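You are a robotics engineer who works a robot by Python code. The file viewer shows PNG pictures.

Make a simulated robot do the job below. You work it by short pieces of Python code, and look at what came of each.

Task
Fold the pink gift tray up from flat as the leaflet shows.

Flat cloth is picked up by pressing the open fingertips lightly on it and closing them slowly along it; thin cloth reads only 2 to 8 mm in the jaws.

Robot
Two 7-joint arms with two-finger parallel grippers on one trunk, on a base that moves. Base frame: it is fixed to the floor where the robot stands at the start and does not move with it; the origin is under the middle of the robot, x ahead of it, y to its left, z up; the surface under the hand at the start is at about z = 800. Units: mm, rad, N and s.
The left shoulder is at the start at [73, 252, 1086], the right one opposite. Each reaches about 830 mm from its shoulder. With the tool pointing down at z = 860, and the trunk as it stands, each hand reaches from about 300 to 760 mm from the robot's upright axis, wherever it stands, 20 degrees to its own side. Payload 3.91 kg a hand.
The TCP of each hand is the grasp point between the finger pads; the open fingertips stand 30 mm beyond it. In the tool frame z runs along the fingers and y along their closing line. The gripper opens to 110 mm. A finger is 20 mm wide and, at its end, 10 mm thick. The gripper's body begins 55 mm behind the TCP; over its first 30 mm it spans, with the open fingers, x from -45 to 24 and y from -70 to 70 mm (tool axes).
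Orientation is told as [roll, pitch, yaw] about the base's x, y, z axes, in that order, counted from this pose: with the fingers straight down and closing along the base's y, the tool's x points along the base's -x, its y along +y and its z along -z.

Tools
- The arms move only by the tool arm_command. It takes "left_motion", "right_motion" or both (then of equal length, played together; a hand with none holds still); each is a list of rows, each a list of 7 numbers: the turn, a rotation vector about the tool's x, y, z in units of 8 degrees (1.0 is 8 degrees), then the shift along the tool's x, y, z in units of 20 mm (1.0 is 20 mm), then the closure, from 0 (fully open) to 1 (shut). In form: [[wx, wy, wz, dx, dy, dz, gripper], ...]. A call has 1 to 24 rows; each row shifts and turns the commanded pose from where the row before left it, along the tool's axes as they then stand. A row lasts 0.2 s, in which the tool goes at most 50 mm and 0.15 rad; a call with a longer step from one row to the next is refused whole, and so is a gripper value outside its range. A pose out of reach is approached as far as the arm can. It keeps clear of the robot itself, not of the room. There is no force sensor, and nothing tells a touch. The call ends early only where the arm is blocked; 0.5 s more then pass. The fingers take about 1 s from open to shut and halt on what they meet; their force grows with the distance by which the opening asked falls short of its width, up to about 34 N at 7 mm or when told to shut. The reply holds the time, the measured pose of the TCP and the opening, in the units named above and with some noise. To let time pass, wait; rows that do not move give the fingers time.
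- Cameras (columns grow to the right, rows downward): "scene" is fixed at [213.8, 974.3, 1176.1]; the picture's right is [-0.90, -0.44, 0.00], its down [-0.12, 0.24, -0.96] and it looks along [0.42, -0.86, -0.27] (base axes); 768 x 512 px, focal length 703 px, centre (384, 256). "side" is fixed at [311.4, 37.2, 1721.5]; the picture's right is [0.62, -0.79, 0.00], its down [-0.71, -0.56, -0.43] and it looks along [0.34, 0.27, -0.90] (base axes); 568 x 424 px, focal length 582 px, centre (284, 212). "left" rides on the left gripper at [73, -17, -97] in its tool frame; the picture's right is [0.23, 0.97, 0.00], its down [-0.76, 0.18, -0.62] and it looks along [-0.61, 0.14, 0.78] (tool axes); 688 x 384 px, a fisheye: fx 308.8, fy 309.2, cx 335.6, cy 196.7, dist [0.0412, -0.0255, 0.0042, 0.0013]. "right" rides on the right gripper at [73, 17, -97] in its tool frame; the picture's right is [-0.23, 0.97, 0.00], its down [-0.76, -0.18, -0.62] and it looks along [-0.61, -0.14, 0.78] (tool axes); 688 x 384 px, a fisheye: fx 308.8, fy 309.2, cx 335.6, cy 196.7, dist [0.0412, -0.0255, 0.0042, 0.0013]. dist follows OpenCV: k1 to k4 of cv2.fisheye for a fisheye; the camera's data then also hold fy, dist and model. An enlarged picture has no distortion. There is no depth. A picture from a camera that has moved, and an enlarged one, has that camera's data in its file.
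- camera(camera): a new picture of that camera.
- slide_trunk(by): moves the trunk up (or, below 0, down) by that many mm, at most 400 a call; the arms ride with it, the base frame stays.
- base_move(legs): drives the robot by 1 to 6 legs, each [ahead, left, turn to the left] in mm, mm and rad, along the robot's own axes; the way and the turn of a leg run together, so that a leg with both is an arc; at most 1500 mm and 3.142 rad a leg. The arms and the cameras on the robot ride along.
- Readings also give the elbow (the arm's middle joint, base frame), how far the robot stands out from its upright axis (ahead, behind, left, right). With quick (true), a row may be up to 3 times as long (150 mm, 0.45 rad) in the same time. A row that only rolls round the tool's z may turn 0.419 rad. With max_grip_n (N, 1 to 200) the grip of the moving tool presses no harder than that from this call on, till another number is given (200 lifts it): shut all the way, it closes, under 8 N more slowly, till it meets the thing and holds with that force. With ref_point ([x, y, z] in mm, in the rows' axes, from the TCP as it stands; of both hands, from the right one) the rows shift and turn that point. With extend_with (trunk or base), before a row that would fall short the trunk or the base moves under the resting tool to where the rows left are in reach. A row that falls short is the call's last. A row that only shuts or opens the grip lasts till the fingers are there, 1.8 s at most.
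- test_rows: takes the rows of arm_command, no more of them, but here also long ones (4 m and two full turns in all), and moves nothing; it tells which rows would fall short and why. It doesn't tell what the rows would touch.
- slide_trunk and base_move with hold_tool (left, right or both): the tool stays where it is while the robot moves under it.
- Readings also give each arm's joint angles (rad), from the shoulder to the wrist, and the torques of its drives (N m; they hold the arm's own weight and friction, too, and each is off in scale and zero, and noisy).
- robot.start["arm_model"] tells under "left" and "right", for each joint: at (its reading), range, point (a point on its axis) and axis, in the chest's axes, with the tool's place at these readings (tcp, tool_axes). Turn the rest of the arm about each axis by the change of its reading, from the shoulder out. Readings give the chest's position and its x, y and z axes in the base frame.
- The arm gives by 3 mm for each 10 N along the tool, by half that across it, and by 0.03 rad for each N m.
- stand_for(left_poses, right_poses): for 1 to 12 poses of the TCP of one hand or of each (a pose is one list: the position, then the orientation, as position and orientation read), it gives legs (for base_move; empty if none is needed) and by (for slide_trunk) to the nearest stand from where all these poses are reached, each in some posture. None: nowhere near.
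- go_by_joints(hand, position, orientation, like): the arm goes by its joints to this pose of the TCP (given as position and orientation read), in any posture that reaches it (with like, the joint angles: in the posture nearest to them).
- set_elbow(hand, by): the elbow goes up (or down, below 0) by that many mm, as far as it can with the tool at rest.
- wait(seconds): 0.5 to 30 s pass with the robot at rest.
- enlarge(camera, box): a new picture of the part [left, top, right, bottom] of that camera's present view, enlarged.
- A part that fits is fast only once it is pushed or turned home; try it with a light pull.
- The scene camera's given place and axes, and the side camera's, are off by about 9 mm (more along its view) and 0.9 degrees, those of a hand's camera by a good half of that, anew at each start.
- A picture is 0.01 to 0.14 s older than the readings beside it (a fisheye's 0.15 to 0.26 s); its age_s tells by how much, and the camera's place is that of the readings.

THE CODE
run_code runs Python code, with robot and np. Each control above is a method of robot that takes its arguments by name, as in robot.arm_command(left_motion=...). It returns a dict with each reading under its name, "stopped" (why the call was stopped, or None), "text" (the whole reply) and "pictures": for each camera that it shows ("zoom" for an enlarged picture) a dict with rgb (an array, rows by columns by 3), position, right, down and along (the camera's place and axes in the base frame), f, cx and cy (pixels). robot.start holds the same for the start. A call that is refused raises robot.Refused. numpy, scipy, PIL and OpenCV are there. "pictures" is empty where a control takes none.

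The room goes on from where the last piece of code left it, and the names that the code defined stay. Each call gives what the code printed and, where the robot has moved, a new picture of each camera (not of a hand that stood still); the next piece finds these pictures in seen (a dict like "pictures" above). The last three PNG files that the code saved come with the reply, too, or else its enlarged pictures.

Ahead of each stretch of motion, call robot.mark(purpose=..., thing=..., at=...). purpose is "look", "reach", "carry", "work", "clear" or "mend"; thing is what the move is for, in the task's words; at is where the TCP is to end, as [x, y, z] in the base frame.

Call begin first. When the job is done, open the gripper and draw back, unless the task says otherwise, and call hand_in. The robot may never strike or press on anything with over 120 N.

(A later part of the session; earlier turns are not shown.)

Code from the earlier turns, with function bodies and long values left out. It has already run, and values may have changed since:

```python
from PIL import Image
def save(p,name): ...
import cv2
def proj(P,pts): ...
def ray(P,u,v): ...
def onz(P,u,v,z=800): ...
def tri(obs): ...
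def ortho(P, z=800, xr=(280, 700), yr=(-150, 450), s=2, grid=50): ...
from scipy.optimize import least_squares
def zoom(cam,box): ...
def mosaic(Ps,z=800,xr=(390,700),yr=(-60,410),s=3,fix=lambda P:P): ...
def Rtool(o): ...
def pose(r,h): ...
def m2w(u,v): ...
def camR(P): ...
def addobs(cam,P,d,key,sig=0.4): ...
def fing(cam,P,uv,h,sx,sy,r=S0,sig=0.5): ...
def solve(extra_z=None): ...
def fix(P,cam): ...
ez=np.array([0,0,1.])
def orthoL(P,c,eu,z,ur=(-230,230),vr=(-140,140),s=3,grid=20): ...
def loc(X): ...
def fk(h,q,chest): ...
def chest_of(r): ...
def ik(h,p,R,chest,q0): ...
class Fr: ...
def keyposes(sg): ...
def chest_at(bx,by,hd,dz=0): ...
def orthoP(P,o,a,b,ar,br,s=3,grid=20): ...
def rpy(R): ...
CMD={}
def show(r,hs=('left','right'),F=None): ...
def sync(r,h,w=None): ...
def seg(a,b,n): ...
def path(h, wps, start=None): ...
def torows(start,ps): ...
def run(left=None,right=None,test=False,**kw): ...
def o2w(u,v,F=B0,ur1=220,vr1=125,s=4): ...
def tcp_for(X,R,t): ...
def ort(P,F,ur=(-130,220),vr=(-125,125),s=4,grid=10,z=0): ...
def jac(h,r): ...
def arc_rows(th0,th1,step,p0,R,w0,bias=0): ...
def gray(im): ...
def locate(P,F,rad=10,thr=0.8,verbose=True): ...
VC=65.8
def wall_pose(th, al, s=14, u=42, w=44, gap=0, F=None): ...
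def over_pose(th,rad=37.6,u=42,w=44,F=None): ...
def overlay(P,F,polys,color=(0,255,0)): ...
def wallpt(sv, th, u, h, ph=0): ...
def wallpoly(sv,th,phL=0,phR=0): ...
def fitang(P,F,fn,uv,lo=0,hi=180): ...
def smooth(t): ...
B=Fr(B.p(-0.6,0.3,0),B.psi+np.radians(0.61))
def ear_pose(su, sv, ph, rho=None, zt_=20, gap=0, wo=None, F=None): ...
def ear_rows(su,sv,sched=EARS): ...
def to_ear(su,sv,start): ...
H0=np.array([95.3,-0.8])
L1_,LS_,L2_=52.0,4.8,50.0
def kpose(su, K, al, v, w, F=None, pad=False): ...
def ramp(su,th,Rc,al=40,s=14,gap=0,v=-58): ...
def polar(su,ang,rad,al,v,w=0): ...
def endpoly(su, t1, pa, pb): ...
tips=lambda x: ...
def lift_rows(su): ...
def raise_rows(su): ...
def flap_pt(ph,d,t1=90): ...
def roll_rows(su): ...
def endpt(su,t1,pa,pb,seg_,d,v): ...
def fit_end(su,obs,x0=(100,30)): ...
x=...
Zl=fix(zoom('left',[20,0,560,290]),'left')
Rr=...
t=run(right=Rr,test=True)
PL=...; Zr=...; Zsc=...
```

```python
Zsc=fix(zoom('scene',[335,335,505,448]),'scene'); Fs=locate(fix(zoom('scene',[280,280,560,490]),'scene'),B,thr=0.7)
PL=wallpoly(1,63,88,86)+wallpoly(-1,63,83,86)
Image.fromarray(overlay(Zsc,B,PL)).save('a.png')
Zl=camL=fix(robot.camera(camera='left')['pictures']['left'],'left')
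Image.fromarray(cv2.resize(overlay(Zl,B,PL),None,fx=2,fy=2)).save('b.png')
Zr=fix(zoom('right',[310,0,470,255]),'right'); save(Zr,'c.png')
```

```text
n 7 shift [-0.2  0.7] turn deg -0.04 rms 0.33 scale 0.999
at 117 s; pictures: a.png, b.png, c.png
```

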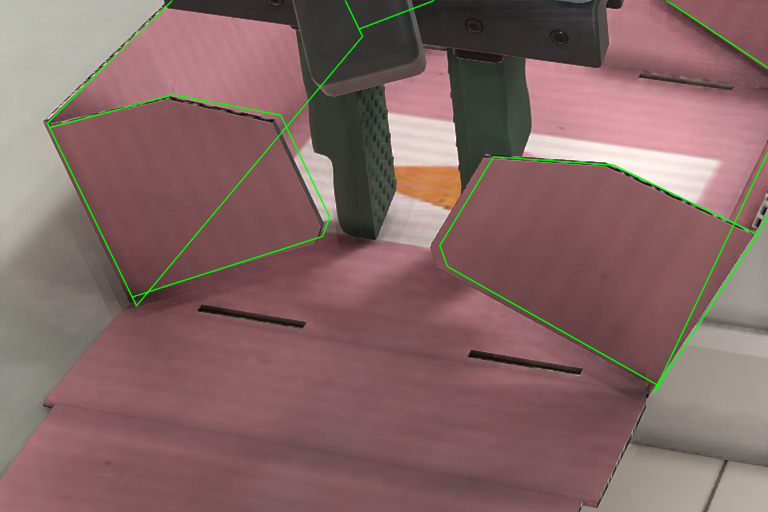

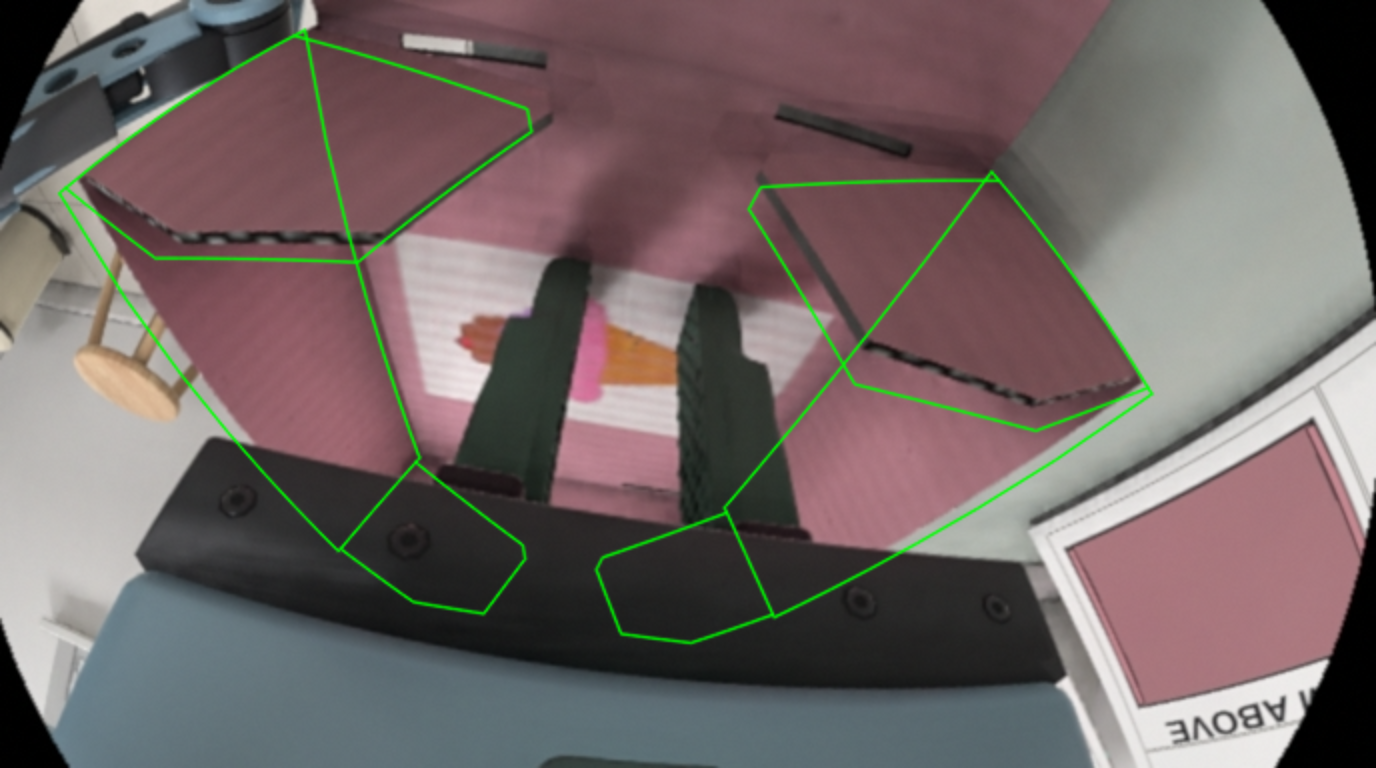

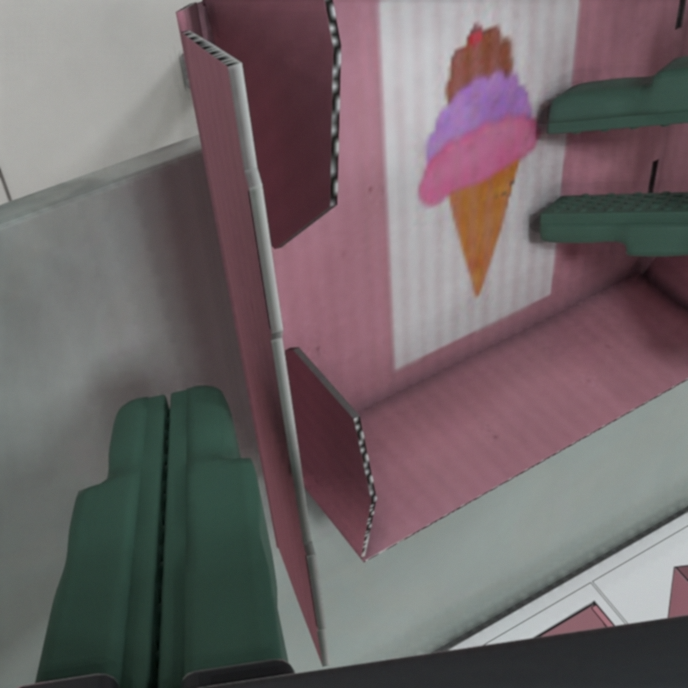

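```python
B=Fr(B.p(0,0.4,0),B.psi)
def corner(th): t=np.radians(th); return VC+47.8*np.cos(t)-36.4*np.sin(t), -0.8+47.8*np.sin(t)+36.4*np.cos(t)
def earhold(su,th,off,inter):
    v,z=corner(th); return (B.p(su*97,0,z-inter+30),B.R(-90*su),min(110,2*(v-off)-0.6))
def cpose(su,C,al,w=0,v=0,y=4.5):
    R=B.R(0,su*al,0); return (tcp_for(B.p(su*C[0],v,C[1]),R,(0,-su*(w/2+y),30)),R,w)
L=path('left',[(B.p(44,8,42),None,24,12),(B.p(54,4,100),B.R(-90,12),50,22),(B.p(80,1,106),B.R(-90,4),90,16),(B.p(97,0,101),B.R(-90),110,10),(B.p(97,0,92),None,110,5)])
Rr=path('right',[(*kpose(-1,(163,100),25,0,0),12),(*cpose(-1,(153,106),20),9),(*cpose(-1,(146.5,102),18),5)])
print(len(L),len(Rr))
t=run(left=L,right=Rr,test=True)
if 'every row is in reach' in t['text']:
    robot.mark(purpose='mend',thing='long walls of the tray, by the left ears',at=earhold(1,88,4.5,1.5)[0].round().tolist())
    r=run(left=L,right=Rr); show(r)
    Zsc=fix(zoom('scene',[335,320,515,440]),'scene'); Fs=locate(fix(zoom('scene',[280,280,560,490]),'scene'),B,thr=0.7)
    Image.fromarray(overlay(Zsc,B,PL)).save('a.png')
    Zl=fix(zoom('left',[150,60,500,280]),'left'); Image.fromarray(overlay(Zl,B,PL)).save('b.png')
    Zr=fix(zoom('right',[270,20,410,220]),'right'); Image.fromarray(overlay(Zr,B,endpoly(-1,55,9,9))).save('c.png')
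```

```text
12 8
every row is in reach
t=120.5 stopped=None
 left loc [94.9 -0.9 92.6] w 109.9 err [-2.1 -0.9  0.6] rot [ 0.1 -0.1  0.2] tq [17.54, -0.16, 7.48, -0.88, -0.18, 0.05, 0.12]
 right loc [-160.4    1.2  128.7] w 0.2 err [-0.4  1.2 -0.4] rot [-0.1 -0.2 -0.1] tq [15.06, 1.81, 8.23, -0.33, 0.02, 0.18, 0.41]
n 10 shift [0.3 0.6] turn deg -0.01 rms 0.45 scale 0.997
at 121 s; pictures: scene, right, left, side, a.png, b.png, c.png
```

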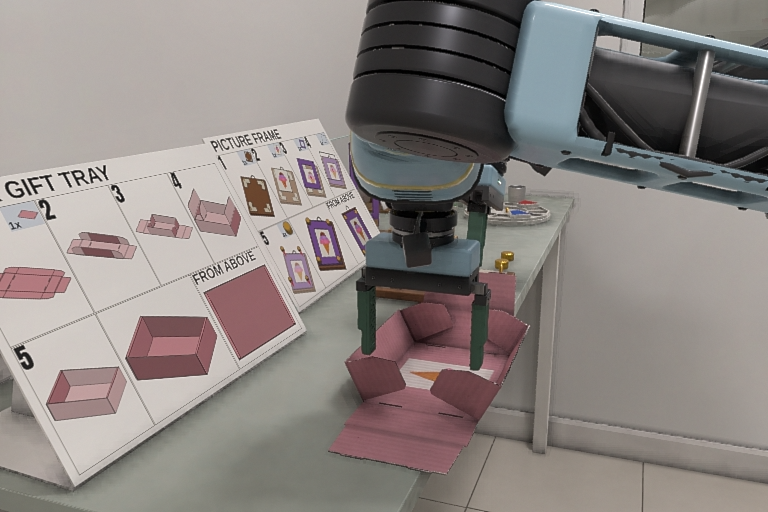

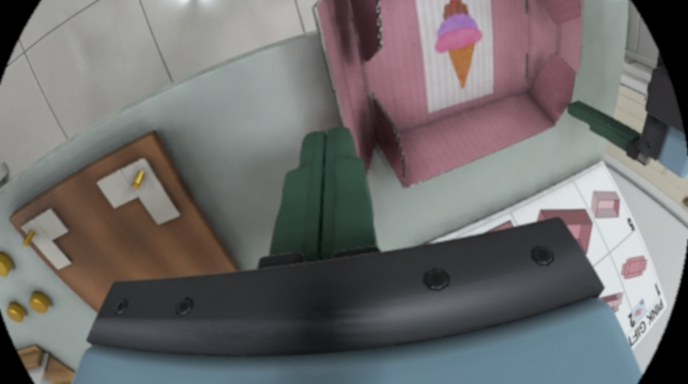

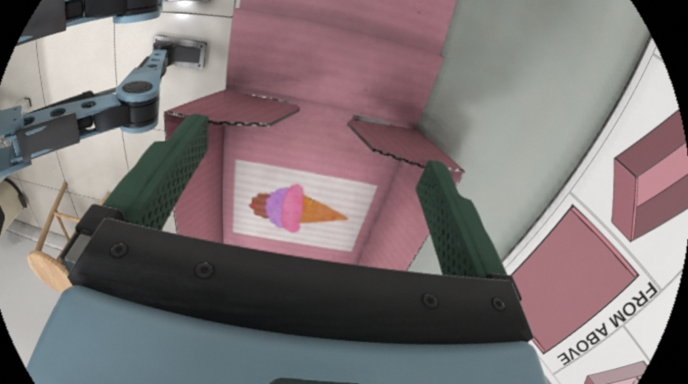

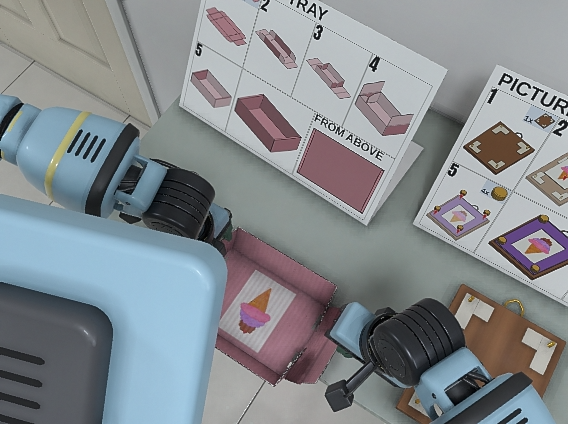

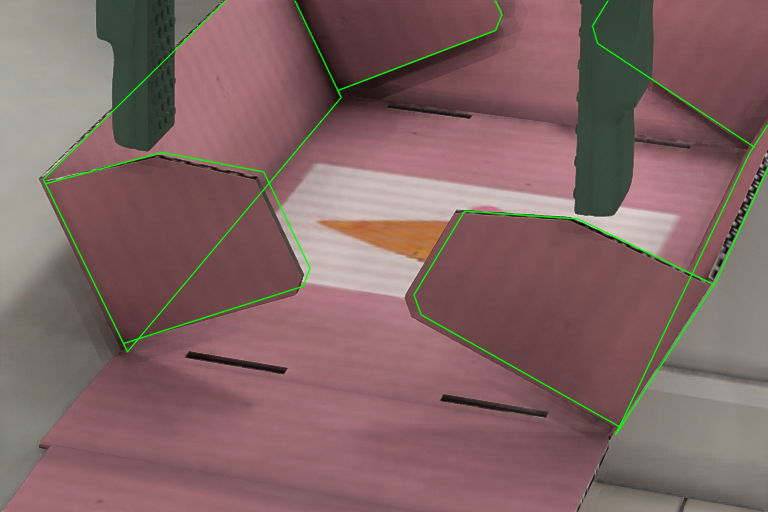

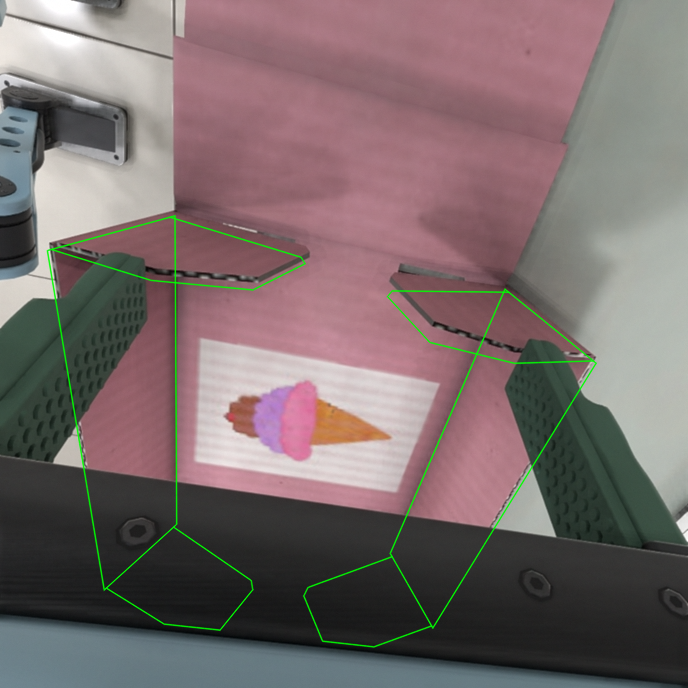

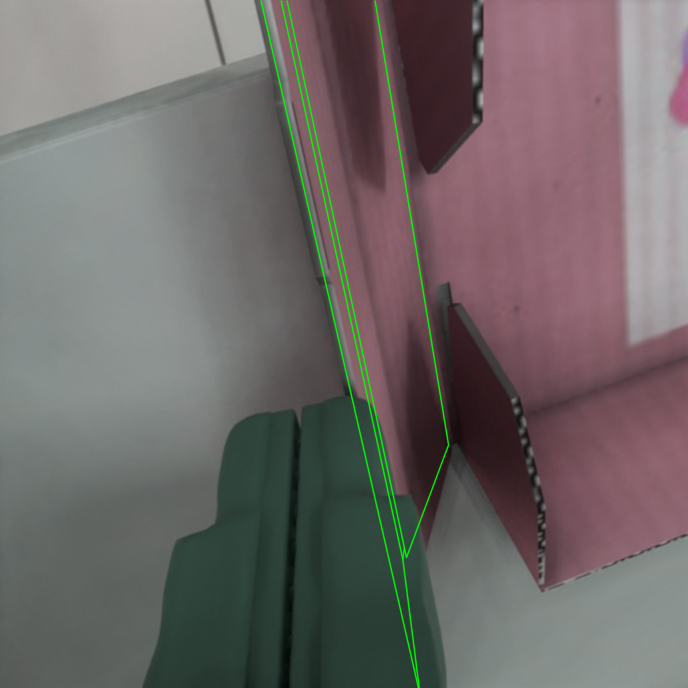

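```python
B=Fr(B.p(0,0.3,0),B.psi)
L=[earhold(1,*x) for x in[(63.5,-0.7,-1.5),(63.5,-0.7,0.5),(65,1.2,1.0),(67,2.4,1.2),(70,3.2,1.4),(73,3.8,1.5),(76,4.2,1.5),(79,4.5,1.5),(82,4.5,1.5),(85,4.5,1.5),(88,4.5,1.5)]]
L.append(L[-1]); print([round(x[2],1) for x in L])
r=run(left=L); show(r)
PL=wallpoly(1,88,85,86)+wallpoly(-1,88,83,86)
Zsc=fix(zoom('scene',[345,270,545,440]),'scene'); Fs=locate(fix(zoom('scene',[280,280,560,490]),'scene'),B,thr=0.7)
Image.fromarray(overlay(Zsc,B,PL)).save('a.png')
Zl=fix(zoom('left',[170,60,480,280]),'left'); Image.fromarray(overlay(Zl,B,PL)).save('b.png')
Zr=fix(zoom('right',[270,20,470,220]),'right'); Image.fromarray(overlay(Zr,B,endpoly(-1,55,9,9)+PL)).save('c.png')
```

```text
[np.float64(109.9), np.float64(109.9), np.float64(103.0), np.float64(96.5), np.float64(88.9), np.float64(81.7), np.float64(75.1), np.float64(68.8), np.float64(63.2), np.float64(57.8), np.float64(52.6), np.float64(52.6)]
t=123.3 stopped=None
 left loc [96.3 -0.4 80.3] w 52.2 err [-0.7 -0.4  3.6] rot [ 0.1 -0.2  0.1] tq [13.88, -0.86, 4.94, -0.38, -0.1, 0.29, 0.12]
 right loc [-160.4    0.6  128.9] w 0.2 err [-0.3  0.9 -0.2] rot [-0.1 -0.4 -0.1] tq [14.24, 1.01, 8.28, 0.29, 0.04, 0.18, 0.31]
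n 6 shift [0.7 0.5] turn deg -0.43 rms 0.49 scale 0.997
at 123 s; pictures: scene, left, side, a.png, b.png, c.png
```

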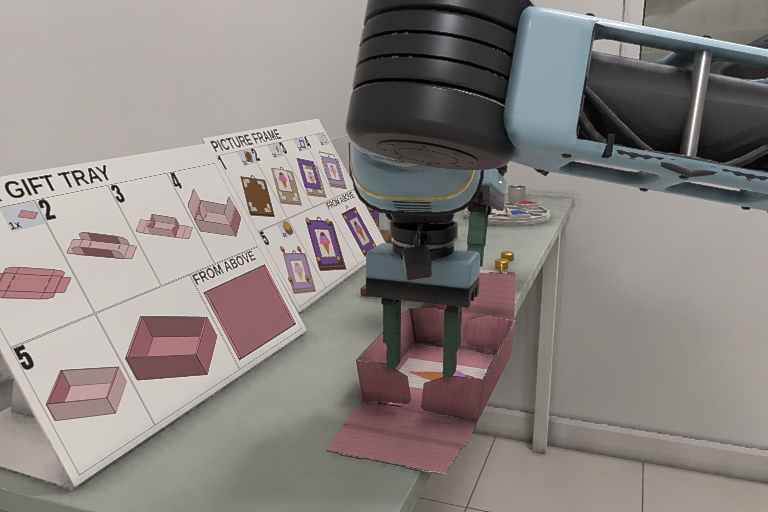

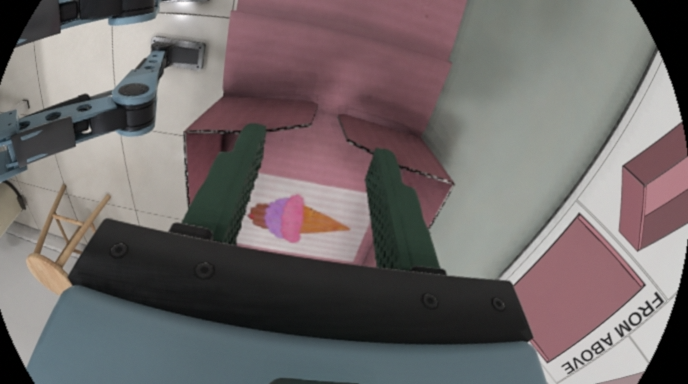

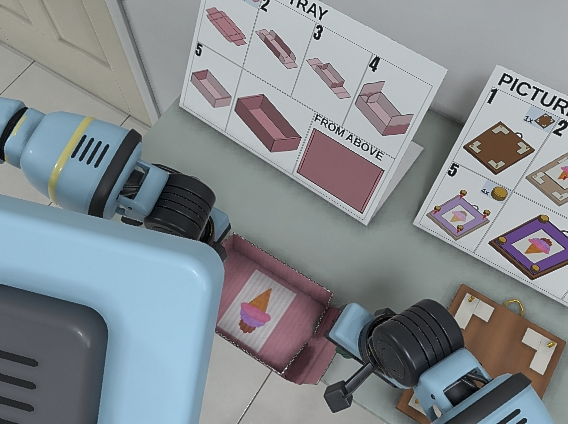

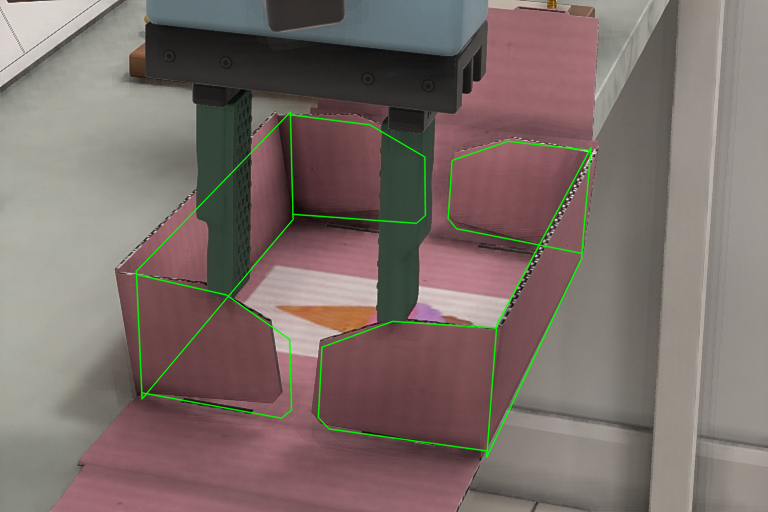

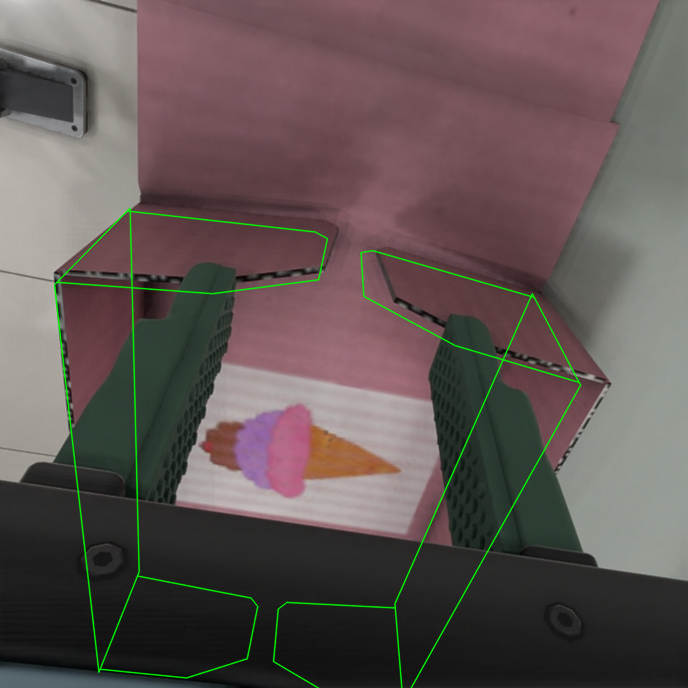

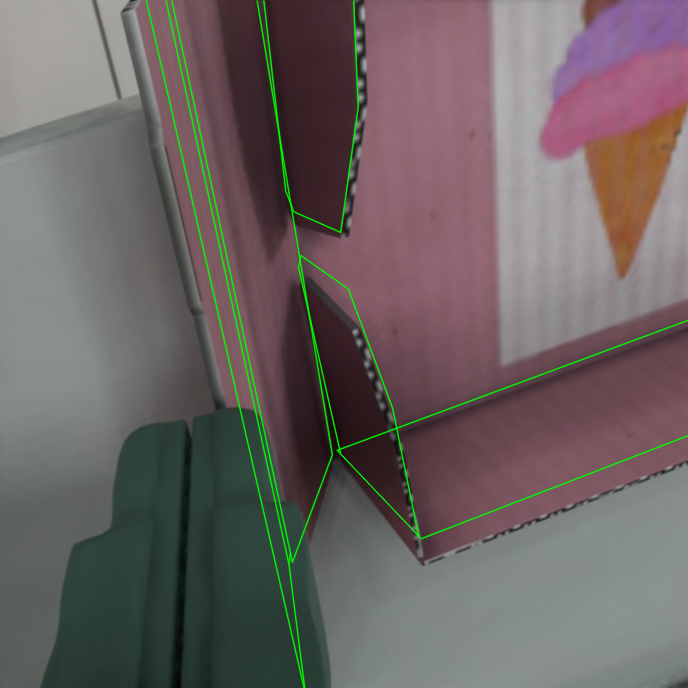

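```python
pl=CMD['left'][0]
L=[(pl-1.3*B.ev-0.9*ez,CMD['left'][1],49.4),(pl-2.7*B.ev-2.0*ez,CMD['left'][1],46.2)]; L.append(L[-1])
r=run(left=L); show(r)
Fs=locate(fix(zoom('scene',[280,280,560,490]),'scene'),B,thr=0.7); Frr=locate(fix(zoom('right',[380,0,560,150]),'right'),B,thr=0.7); Fsi=locate(fix(zoom('side',[215,250,345,380]),'side'),B,thr=0.7)
Zsc=fix(zoom('scene',[345,270,545,440]),'scene'); Image.fromarray(overlay(Zsc,B,PL+endpoly(-1,54,9,9))).save('a.png')
Zsi=fix(zoom('side',[250,270,370,390]),'side'); Image.fromarray(overlay(Zsi,B,PL+endpoly(-1,54,9,9))).save('b.png')
Zr=fix(zoom('right',[270,0,410,180]),'right'); Image.fromarray(overlay(Zr,B,endpoly(-1,54,9,9)[1:2])).save('c.png')
```

```text
t=124.1 stopped=None
 left loc [96.7 -0.9 77.7] w 45.6 err [-0.3  1.8  3. ] rot [-0.  -0.1  0.1] tq [12.98, -0.73, 4.33, 1.25, 0.52, 0.14, 0.18]
 right loc [-160.5    1.   128.8] w 0.2 err [-0.5  1.3 -0.3] rot [-0.1 -0.2 -0.1] tq [13.29, 1.39, 8.38, 0.05, 0.16, 0.26, 0.4]
n 4 shift [0.  1.3] turn deg -0.8 rms 0.59 scale 0.99
n 10 shift [0.3 2.2] turn deg -0.07 rms 0.29 scale 0.998
n 6 shift [-0.3  1. ] turn deg -0.17 rms 0.09 scale 0.999
at 124 s; pictures: scene, left, side, a.png, b.png, c.png
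```

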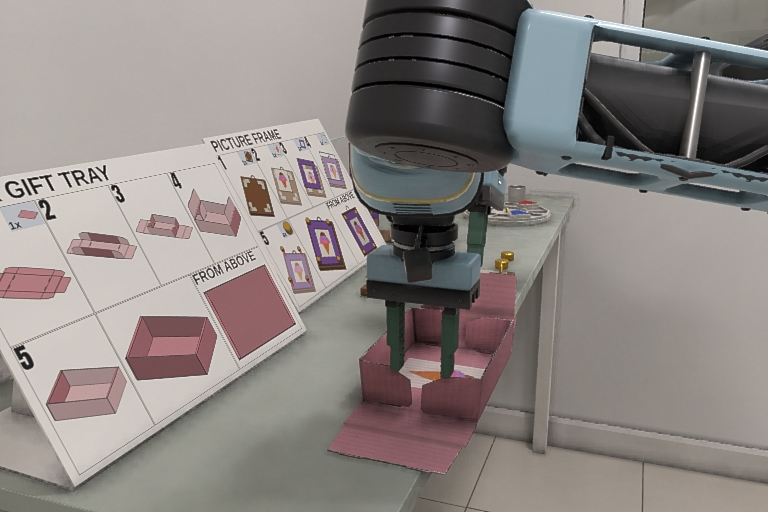

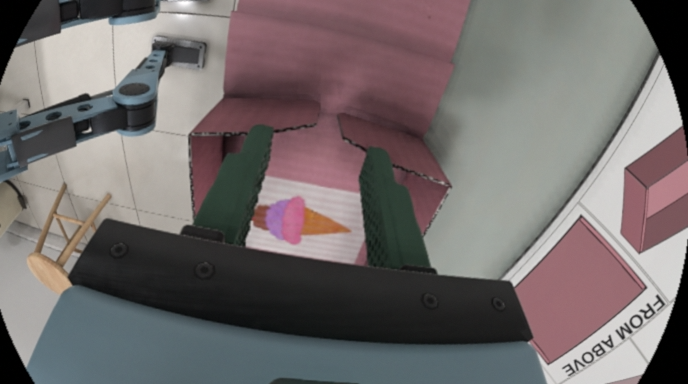

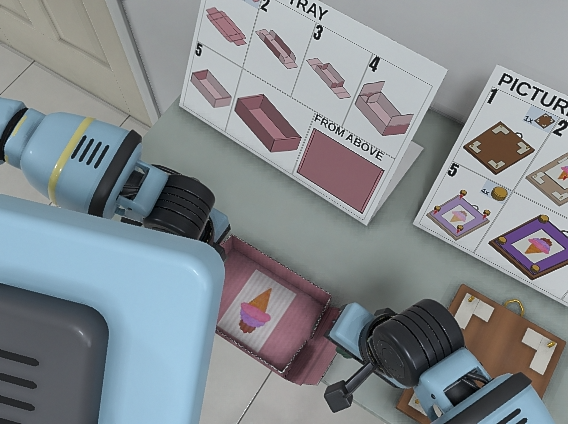

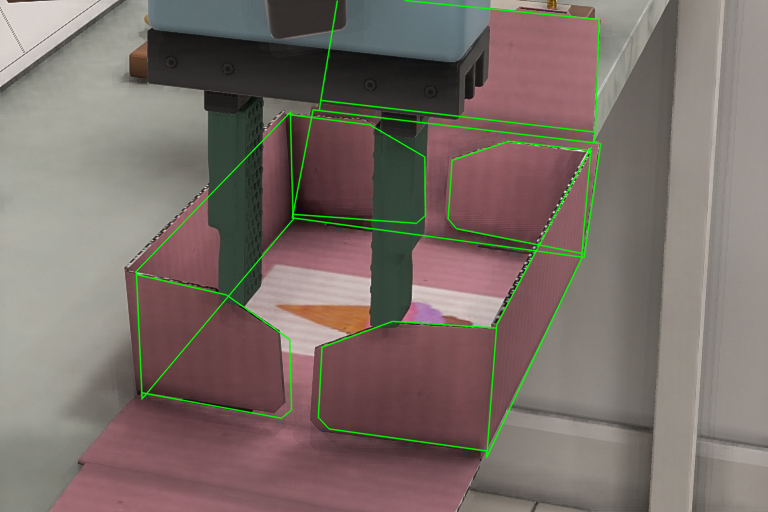

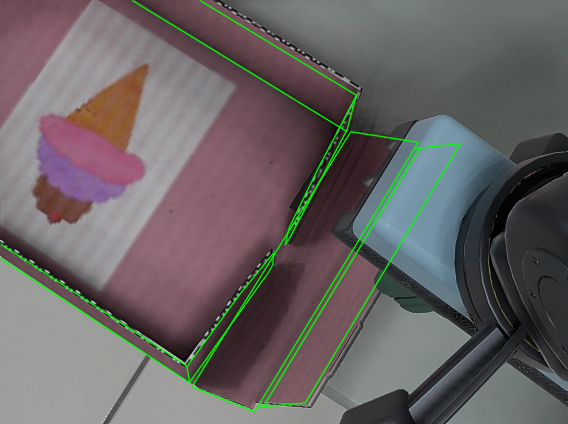

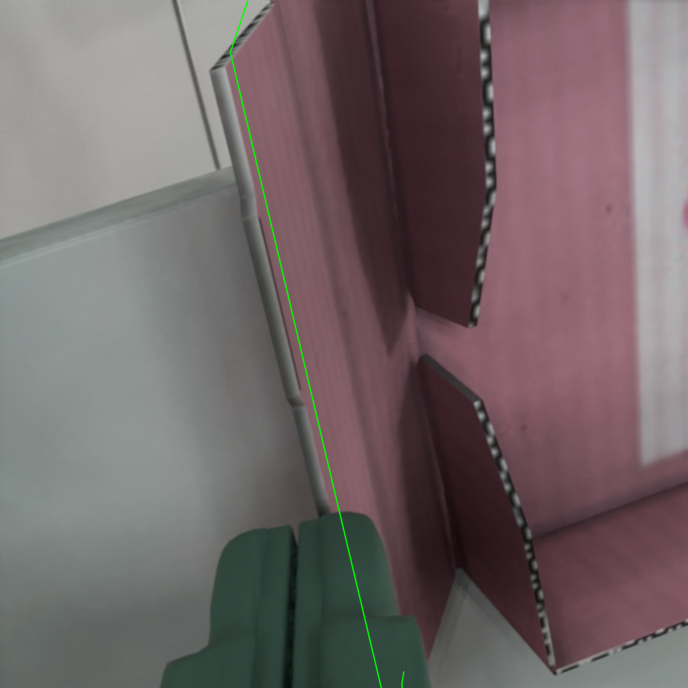

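```python
B=Fr(B.p(0,1.0,0),B.psi-np.radians(0.15))
def tip(t1,ph): return flap_pt(ph,50,t1)[0]
print(tip(53,18))
up=lambda al:np.array([np.sin(np.radians(al)),np.cos(np.radians(al))])
Rr=[cpose(-1,tip(53,18)+4*up(18),18),cpose(-1,tip(53,18)+0.5*up(18),18)]+[cpose(-1,tip(t,p),al) for t,p,al in[(52,27,18),(51.5,35,18),(51.5,43,17.5),(52,51,17),(53,58,16),(55,65,15),(57,71,14)]]
print([tip(t,p).round(1) for t,p in[(52,27),(51.5,35),(51.5,43),(52,51),(53,58),(55,65),(57,71)]])
t=run(right=Rr,test=True)
if 'every row is in reach' in t['text']:
    robot.mark(purpose='work',thing='right inner flap of the tray',at=Rr[-1][0].round().tolist())
    r=run(right=Rr); show(r)
    PE=endpoly(-1,57,35,35)
    Zsc=fix(zoom('scene',[385,270,545,390]),'scene'); Image.fromarray(overlay(Zsc,B,PE)).save('a.png')
    Zr=fix(zoom('right',[230,0,450,220]),'right'); Image.fromarray(overlay(Zr,B,PE)).save('b.png'); save(Zr,'c.png')
```

```text
[145.12625243  92.24312375]
[array([138.8,  93.6]), array([132.4,  94.3]), array([125.2,  94.3]), array([117.1,  93.6]), array([109.3,  92.2]), array([100.3,  89.9]), array([92.6, 87. ])]
every row is in reach
t=126.3 stopped=None
 left loc [96.9 -2.6 77.6] w 45.7 err [-0.1  1.4  2.9] rot [-0.1 -0.   0.1] tq [12.68, -0.86, 4.47, 0.61, 0.4, 0.18, 0.09]
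 right loc [-104.2   -0.7  114.9] w 0.2 err [ 0.1 -0.7 -0.1] rot [ 0.3 -0.  -0.1] tq [14.26, 1.12, 7.31, -0.72, 0.04, -0.03, 0.34]
at 126 s; pictures: scene, right, side, a.png, b.png, c.png
```

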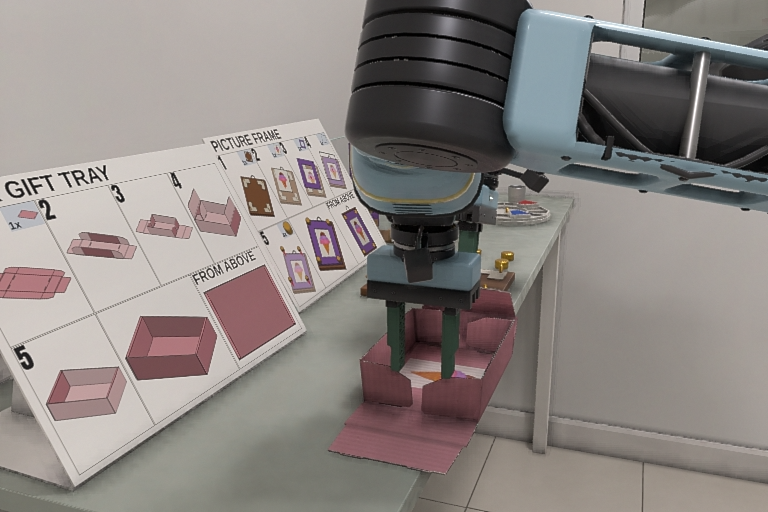

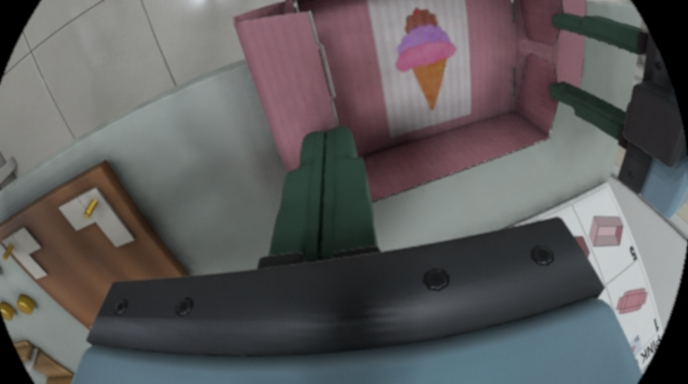

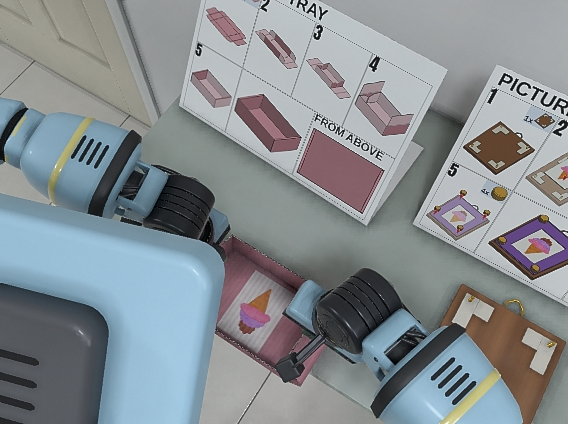

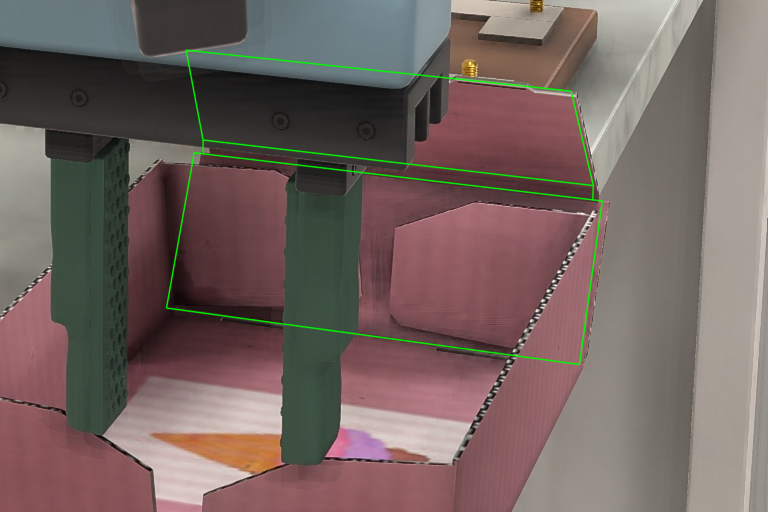

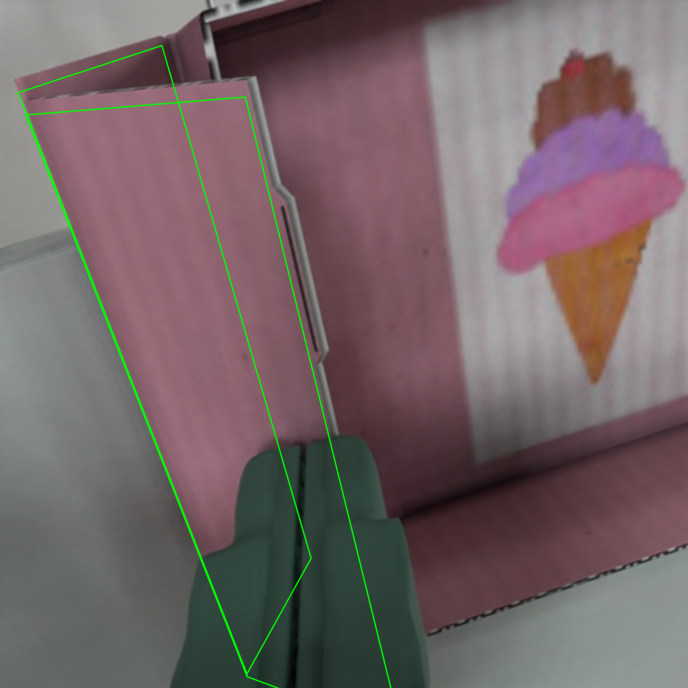

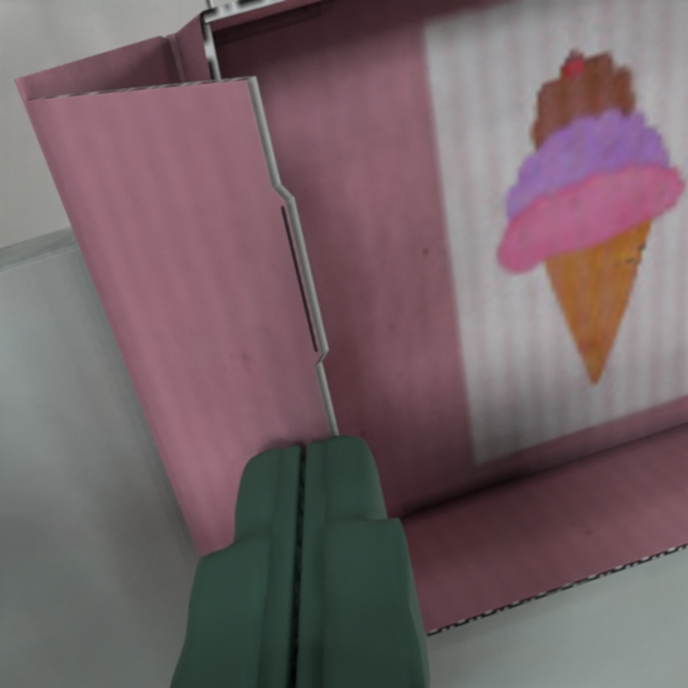

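```python
B=Fr(B.p(0,-1.8,0),B.psi)
def over_rows(su,t0=57):
    out=[cpose(su,tip(t,p),al,w) for t,p,al,w in[(t0+2,76,13,7),(t0+(83-t0)*0.25,80,12,17),(t0+(83-t0)*0.47,83,11,28),(t0+(83-t0)*0.68,85,10,39),(t0+(83-t0)*0.86,86.5,9,48),(83,88,8,54),(87,90,7.5,54)]]
    return out
def down_rows(su,sched):
    out=[]
    for ph,d,al,m in sched:
        P,n=flap_pt(ph,d,89.3); P=P+0.8*n
        out.append(kpose(su,P,al,0,(96.1+m-P[0])/np.cos(np.radians(al))-0.6,pad=True))
    return out
D1=[(98,45,7,1.8),(107,43.5,6,1.2),(116,42,5,1.2),(125,40.5,4,1.0)]
Rr=over_rows(-1)+down_rows(-1,D1)
print([B.l(x[0]).round(1).tolist()+[round(x[2],1)] for x in Rr])
t=run(right=Rr,test=True)
if 'every row is in reach' in t['text']:
    robot.mark(purpose='work',thing='right inner flap of the tray',at=Rr[-1][0].round().tolist())
    r=run(right=Rr[:7]); show(r)
    PE=endpoly(-1,87,45,45)
    Zsc=fix(zoom('scene',[385,270,545,390]),'scene'); Image.fromarray(overlay(Zsc,B,PE)).save('a.png')
    Zr=fix(zoom('right',[230,0,450,260]),'right'); Image.fromarray(overlay(Zr,B,PE)).save('b.png'); save(Zr,'c.png')
```

```text
[[-100.7, -0.0, 111.3, 7], [-96.1, 0.0, 106.8, 17], [-91.7, 0.0, 101.5, 28], [-88.8, -0.0, 96.4, 39], [-86.7, 0.0, 91.7, 48], [-84.7, 0.0, 87.8, 54], [-80.0, -0.0, 82.9, 54], [-76.4, -0.0, 76.2, np.float64(50.1)], [-76.9, -0.0, 70.0, np.float64(46.8)], [-78.1, -0.0, 64.5, np.float64(43.3)], [-79.5, -0.0, 59.9, np.float64(38.8)]]
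every row is in reach
t=128.3 stopped=None
 left loc [95.4 -1.6 77.7] w 45.7 err [-1.6  0.5  3. ] rot [-0.1 -0.   0.1] tq [13.18, -0.83, 4.59, 0.64, 0.36, 0.2, 0.12]
 right loc [-79.7  -0.4  83.4] w 54.7 err [ 0.3 -0.4  0.5] rot [0.3 0.  0.2] tq [15.4, 1.35, 6.66, 0.3, -0.07, 0.03, 0.41]
at 128 s; pictures: scene, right, side, a.png, b.png, c.png
```

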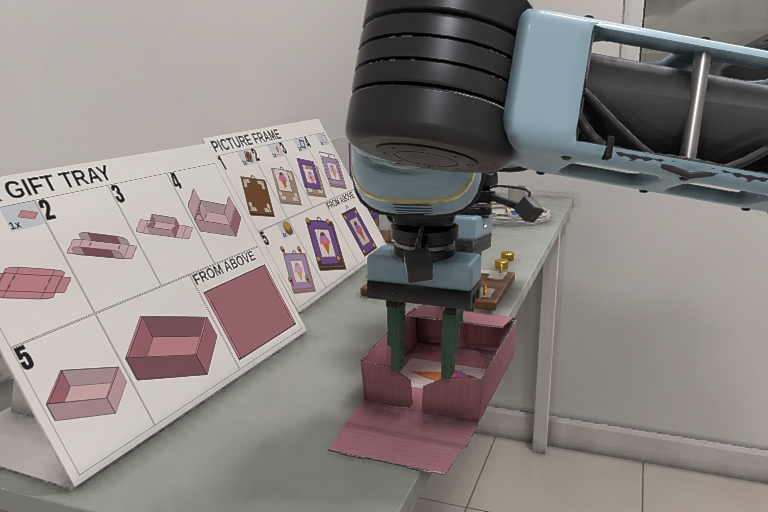

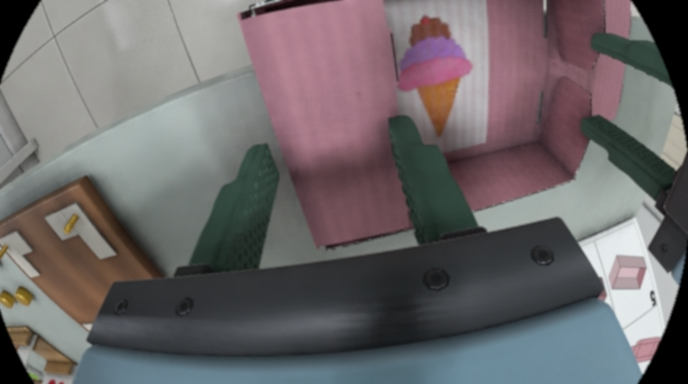

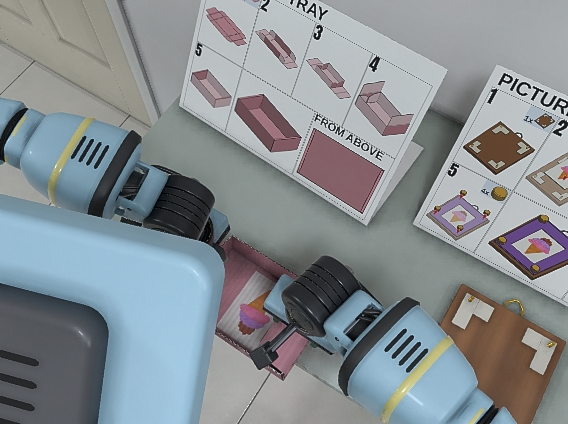

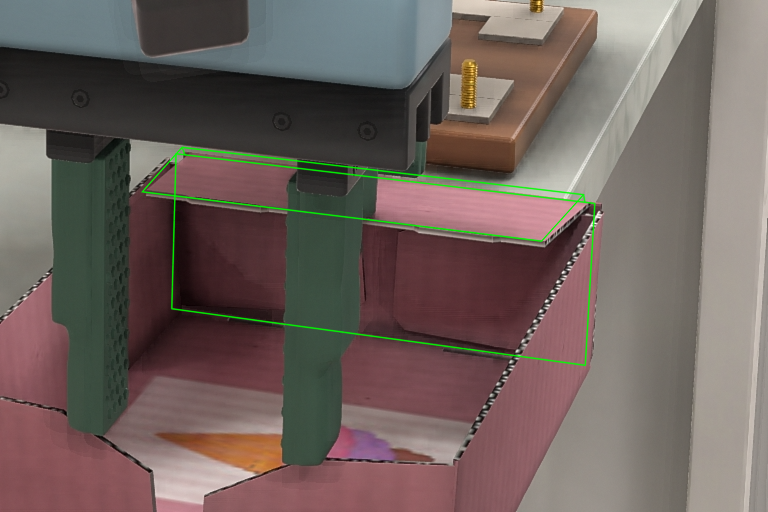

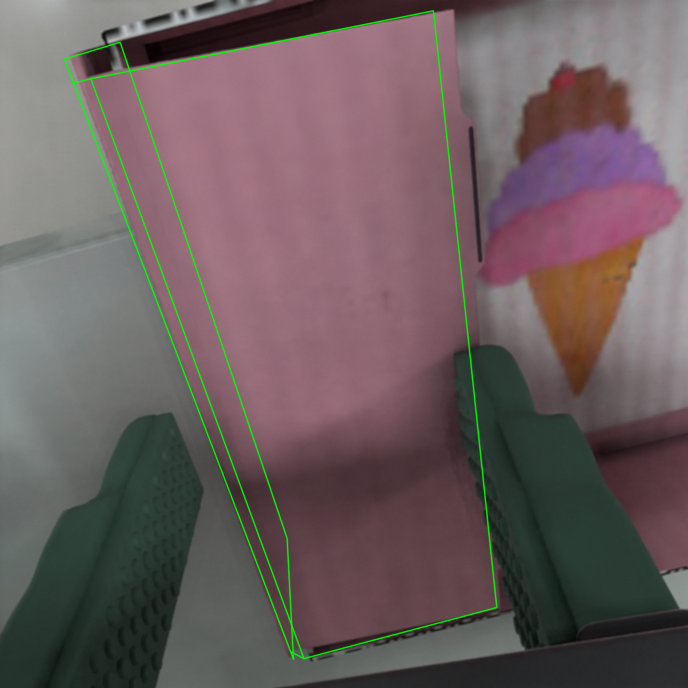

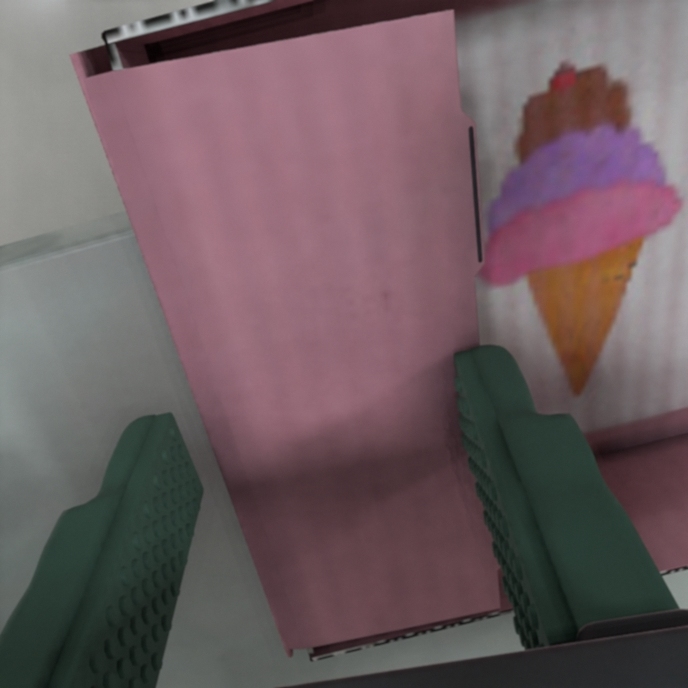

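```python
Frr=locate(fix(zoom('right',[380,0,580,180]),'right'),B,thr=0.7); Fs=locate(fix(zoom('scene',[280,280,560,490]),'scene'),B,thr=0.7); Fl=locate(fix(zoom('left',[220,80,420,270]),'left'),B,thr=0.7)
Rr=down_rows(-1,[(97,44.5,7,1.2),(106,43,6,0.4),(115,41.5,5,0.4),(125,40,4,0.2)])
print([round(x[2],1) for x in Rr])
r=run(right=Rr); show(r)
PE=endpoly(-1,89,62,62)
Zsc=fix(zoom('scene',[385,280,545,400]),'scene'); Image.fromarray(overlay(Zsc,B,PE)).save('a.png')
Zr=fix(zoom('right',[220,0,450,260]),'right'); Image.fromarray(overlay(Zr,B,PE)).save('b.png'); save(Zr,'c.png')
```

```text
n 8 shift [0.2 0.4] turn deg -0.78 rms 0.48 scale 0.991
too few 2
n 4 shift [ 2.2 -0.9] turn deg -1.04 rms 0.35 scale 0.989
[np.float64(49.0), np.float64(45.7), np.float64(42.3), np.float64(37.6)]
t=129.5 stopped=None
 left loc [95.5 -2.1 77.6] w 45.0 err [-1.5  0.   2.9] rot [ 0.1 -0.1  0.1] tq [13.26, -0.96, 4.83, 0.19, 0.17, 0.28, 0.07]
 right loc [-80.5   1.   61.8] w 38.1 err [-1.2  1.   1.7] rot [-0.  -0.1 -0. ] tq [14.3, 0.02, 6.91, 0.56, 0.0, 0.32, 0.33]
at 130 s; pictures: scene, right, side, a.png, b.png, c.png
```

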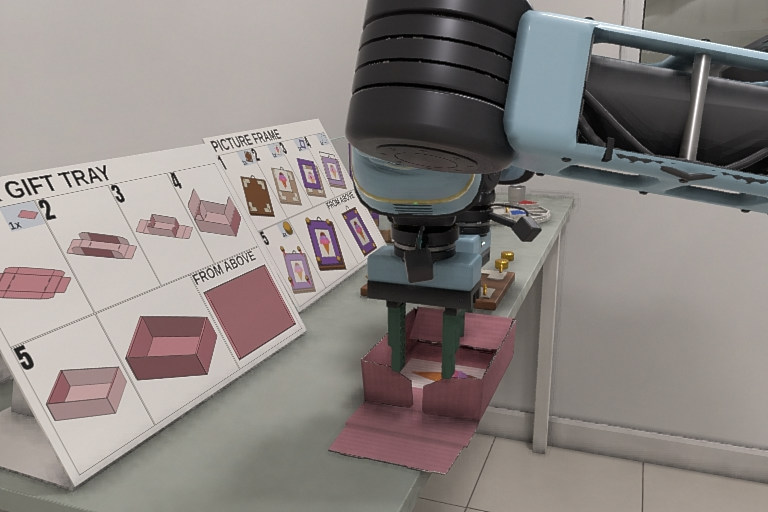

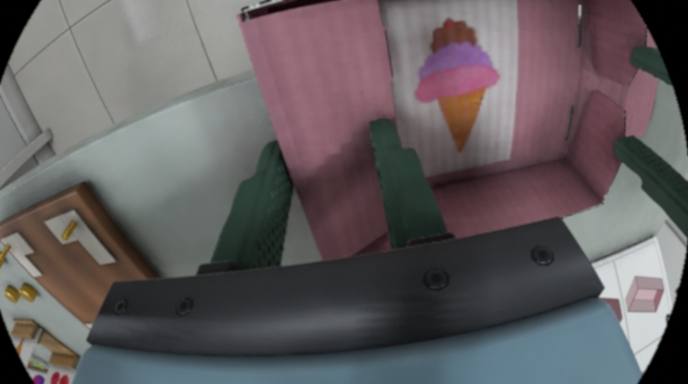

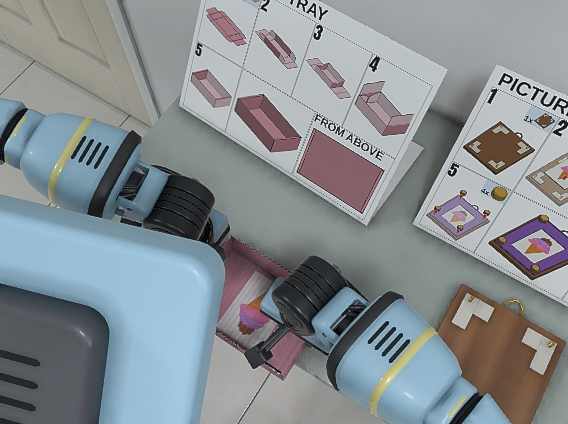

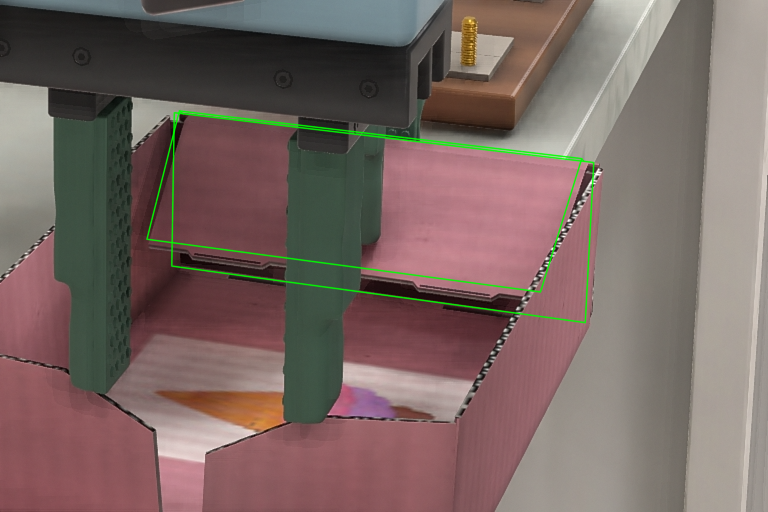

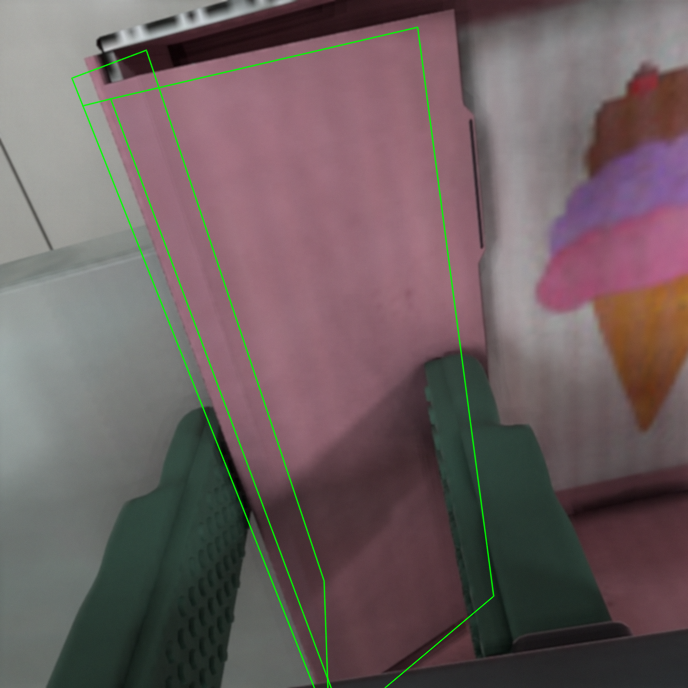

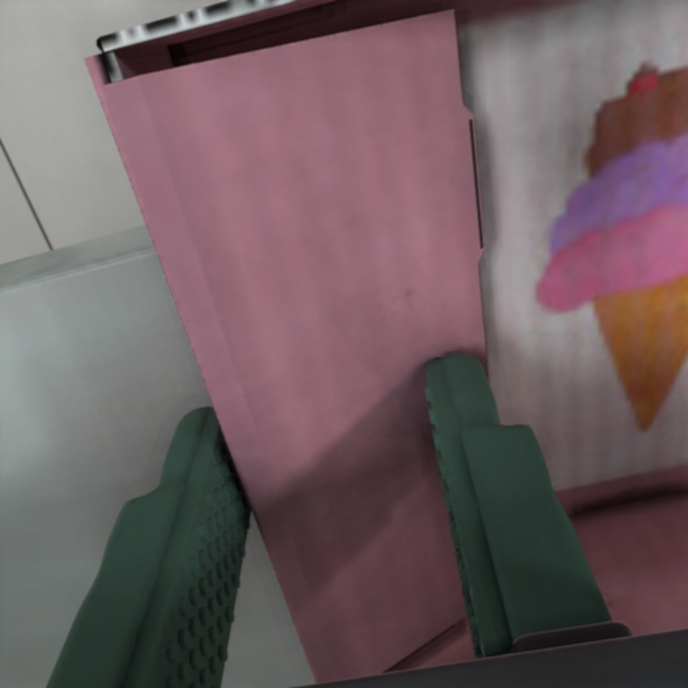

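```python
B=Fr(B.p(1.2,-0.2,0),B.psi-np.radians(0.9))
D2=[(135,39,3,0.5),(145,38,2,0.3),(154,37,1,0.2),(162,36.5,0,0.1),(169,36,0,0),(175,36,0,0)]
Rr=down_rows(-1,D2); print([B.l(x[0]).round(1).tolist()+[round(x[2],1)] for x in Rr])
fin=(B.p(-92.9,0,45.5),B.R(0),0)
Rr+=[(fin[0],fin[1],3.5),fin,fin]
robot.mark(purpose='work',thing='right inner flap of the tray',at=fin[0].round().tolist())
r=run(right=Rr,max_grip_n=20); show(r)
PE=endpoly(-1,90,90,90)
Zsc=fix(zoom('scene',[395,290,535,385]),'scene'); save(Zsc,'a.png')
Zr=fix(zoom('right',[250,0,450,260]),'right'); Image.fromarray(overlay(Zr,B,PE)).save('b.png'); save(zoom('right',[270,0,390,140]),'c.png')
```

```text
[[-81.4, -0.0, 55.5, np.float64(33.0)], [-83.5, 0.0, 51.8, np.float64(27.3)], [-85.6, -0.0, 49.4, np.float64(21.8)], [-87.5, 0.0, 47.7, np.float64(16.9)], [-89.6, -0.0, 46.6, np.float64(12.4)], [-91.4, 0.0, 45.7, np.float64(8.7)]]
t=131.4 stopped=None
 left loc [94.3 -3.4 77.6] w 45.3 err [-1.4  0.1  2.9] rot [-0.  -0.3  0.1] tq [13.42, -0.56, 4.77, 0.53, 0.43, 0.19, 0.06]
 right loc [-91.9  -1.1  50.4] w 12.9 err [ 1.  -1.1  4.9] rot [ 1.  -0.   0.3] tq [12.9, 2.73, 4.38, -0.95, -0.49, -0.81, 0.32]
at 132 s; pictures: scene, right, side, a.png, b.png, c.png
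```

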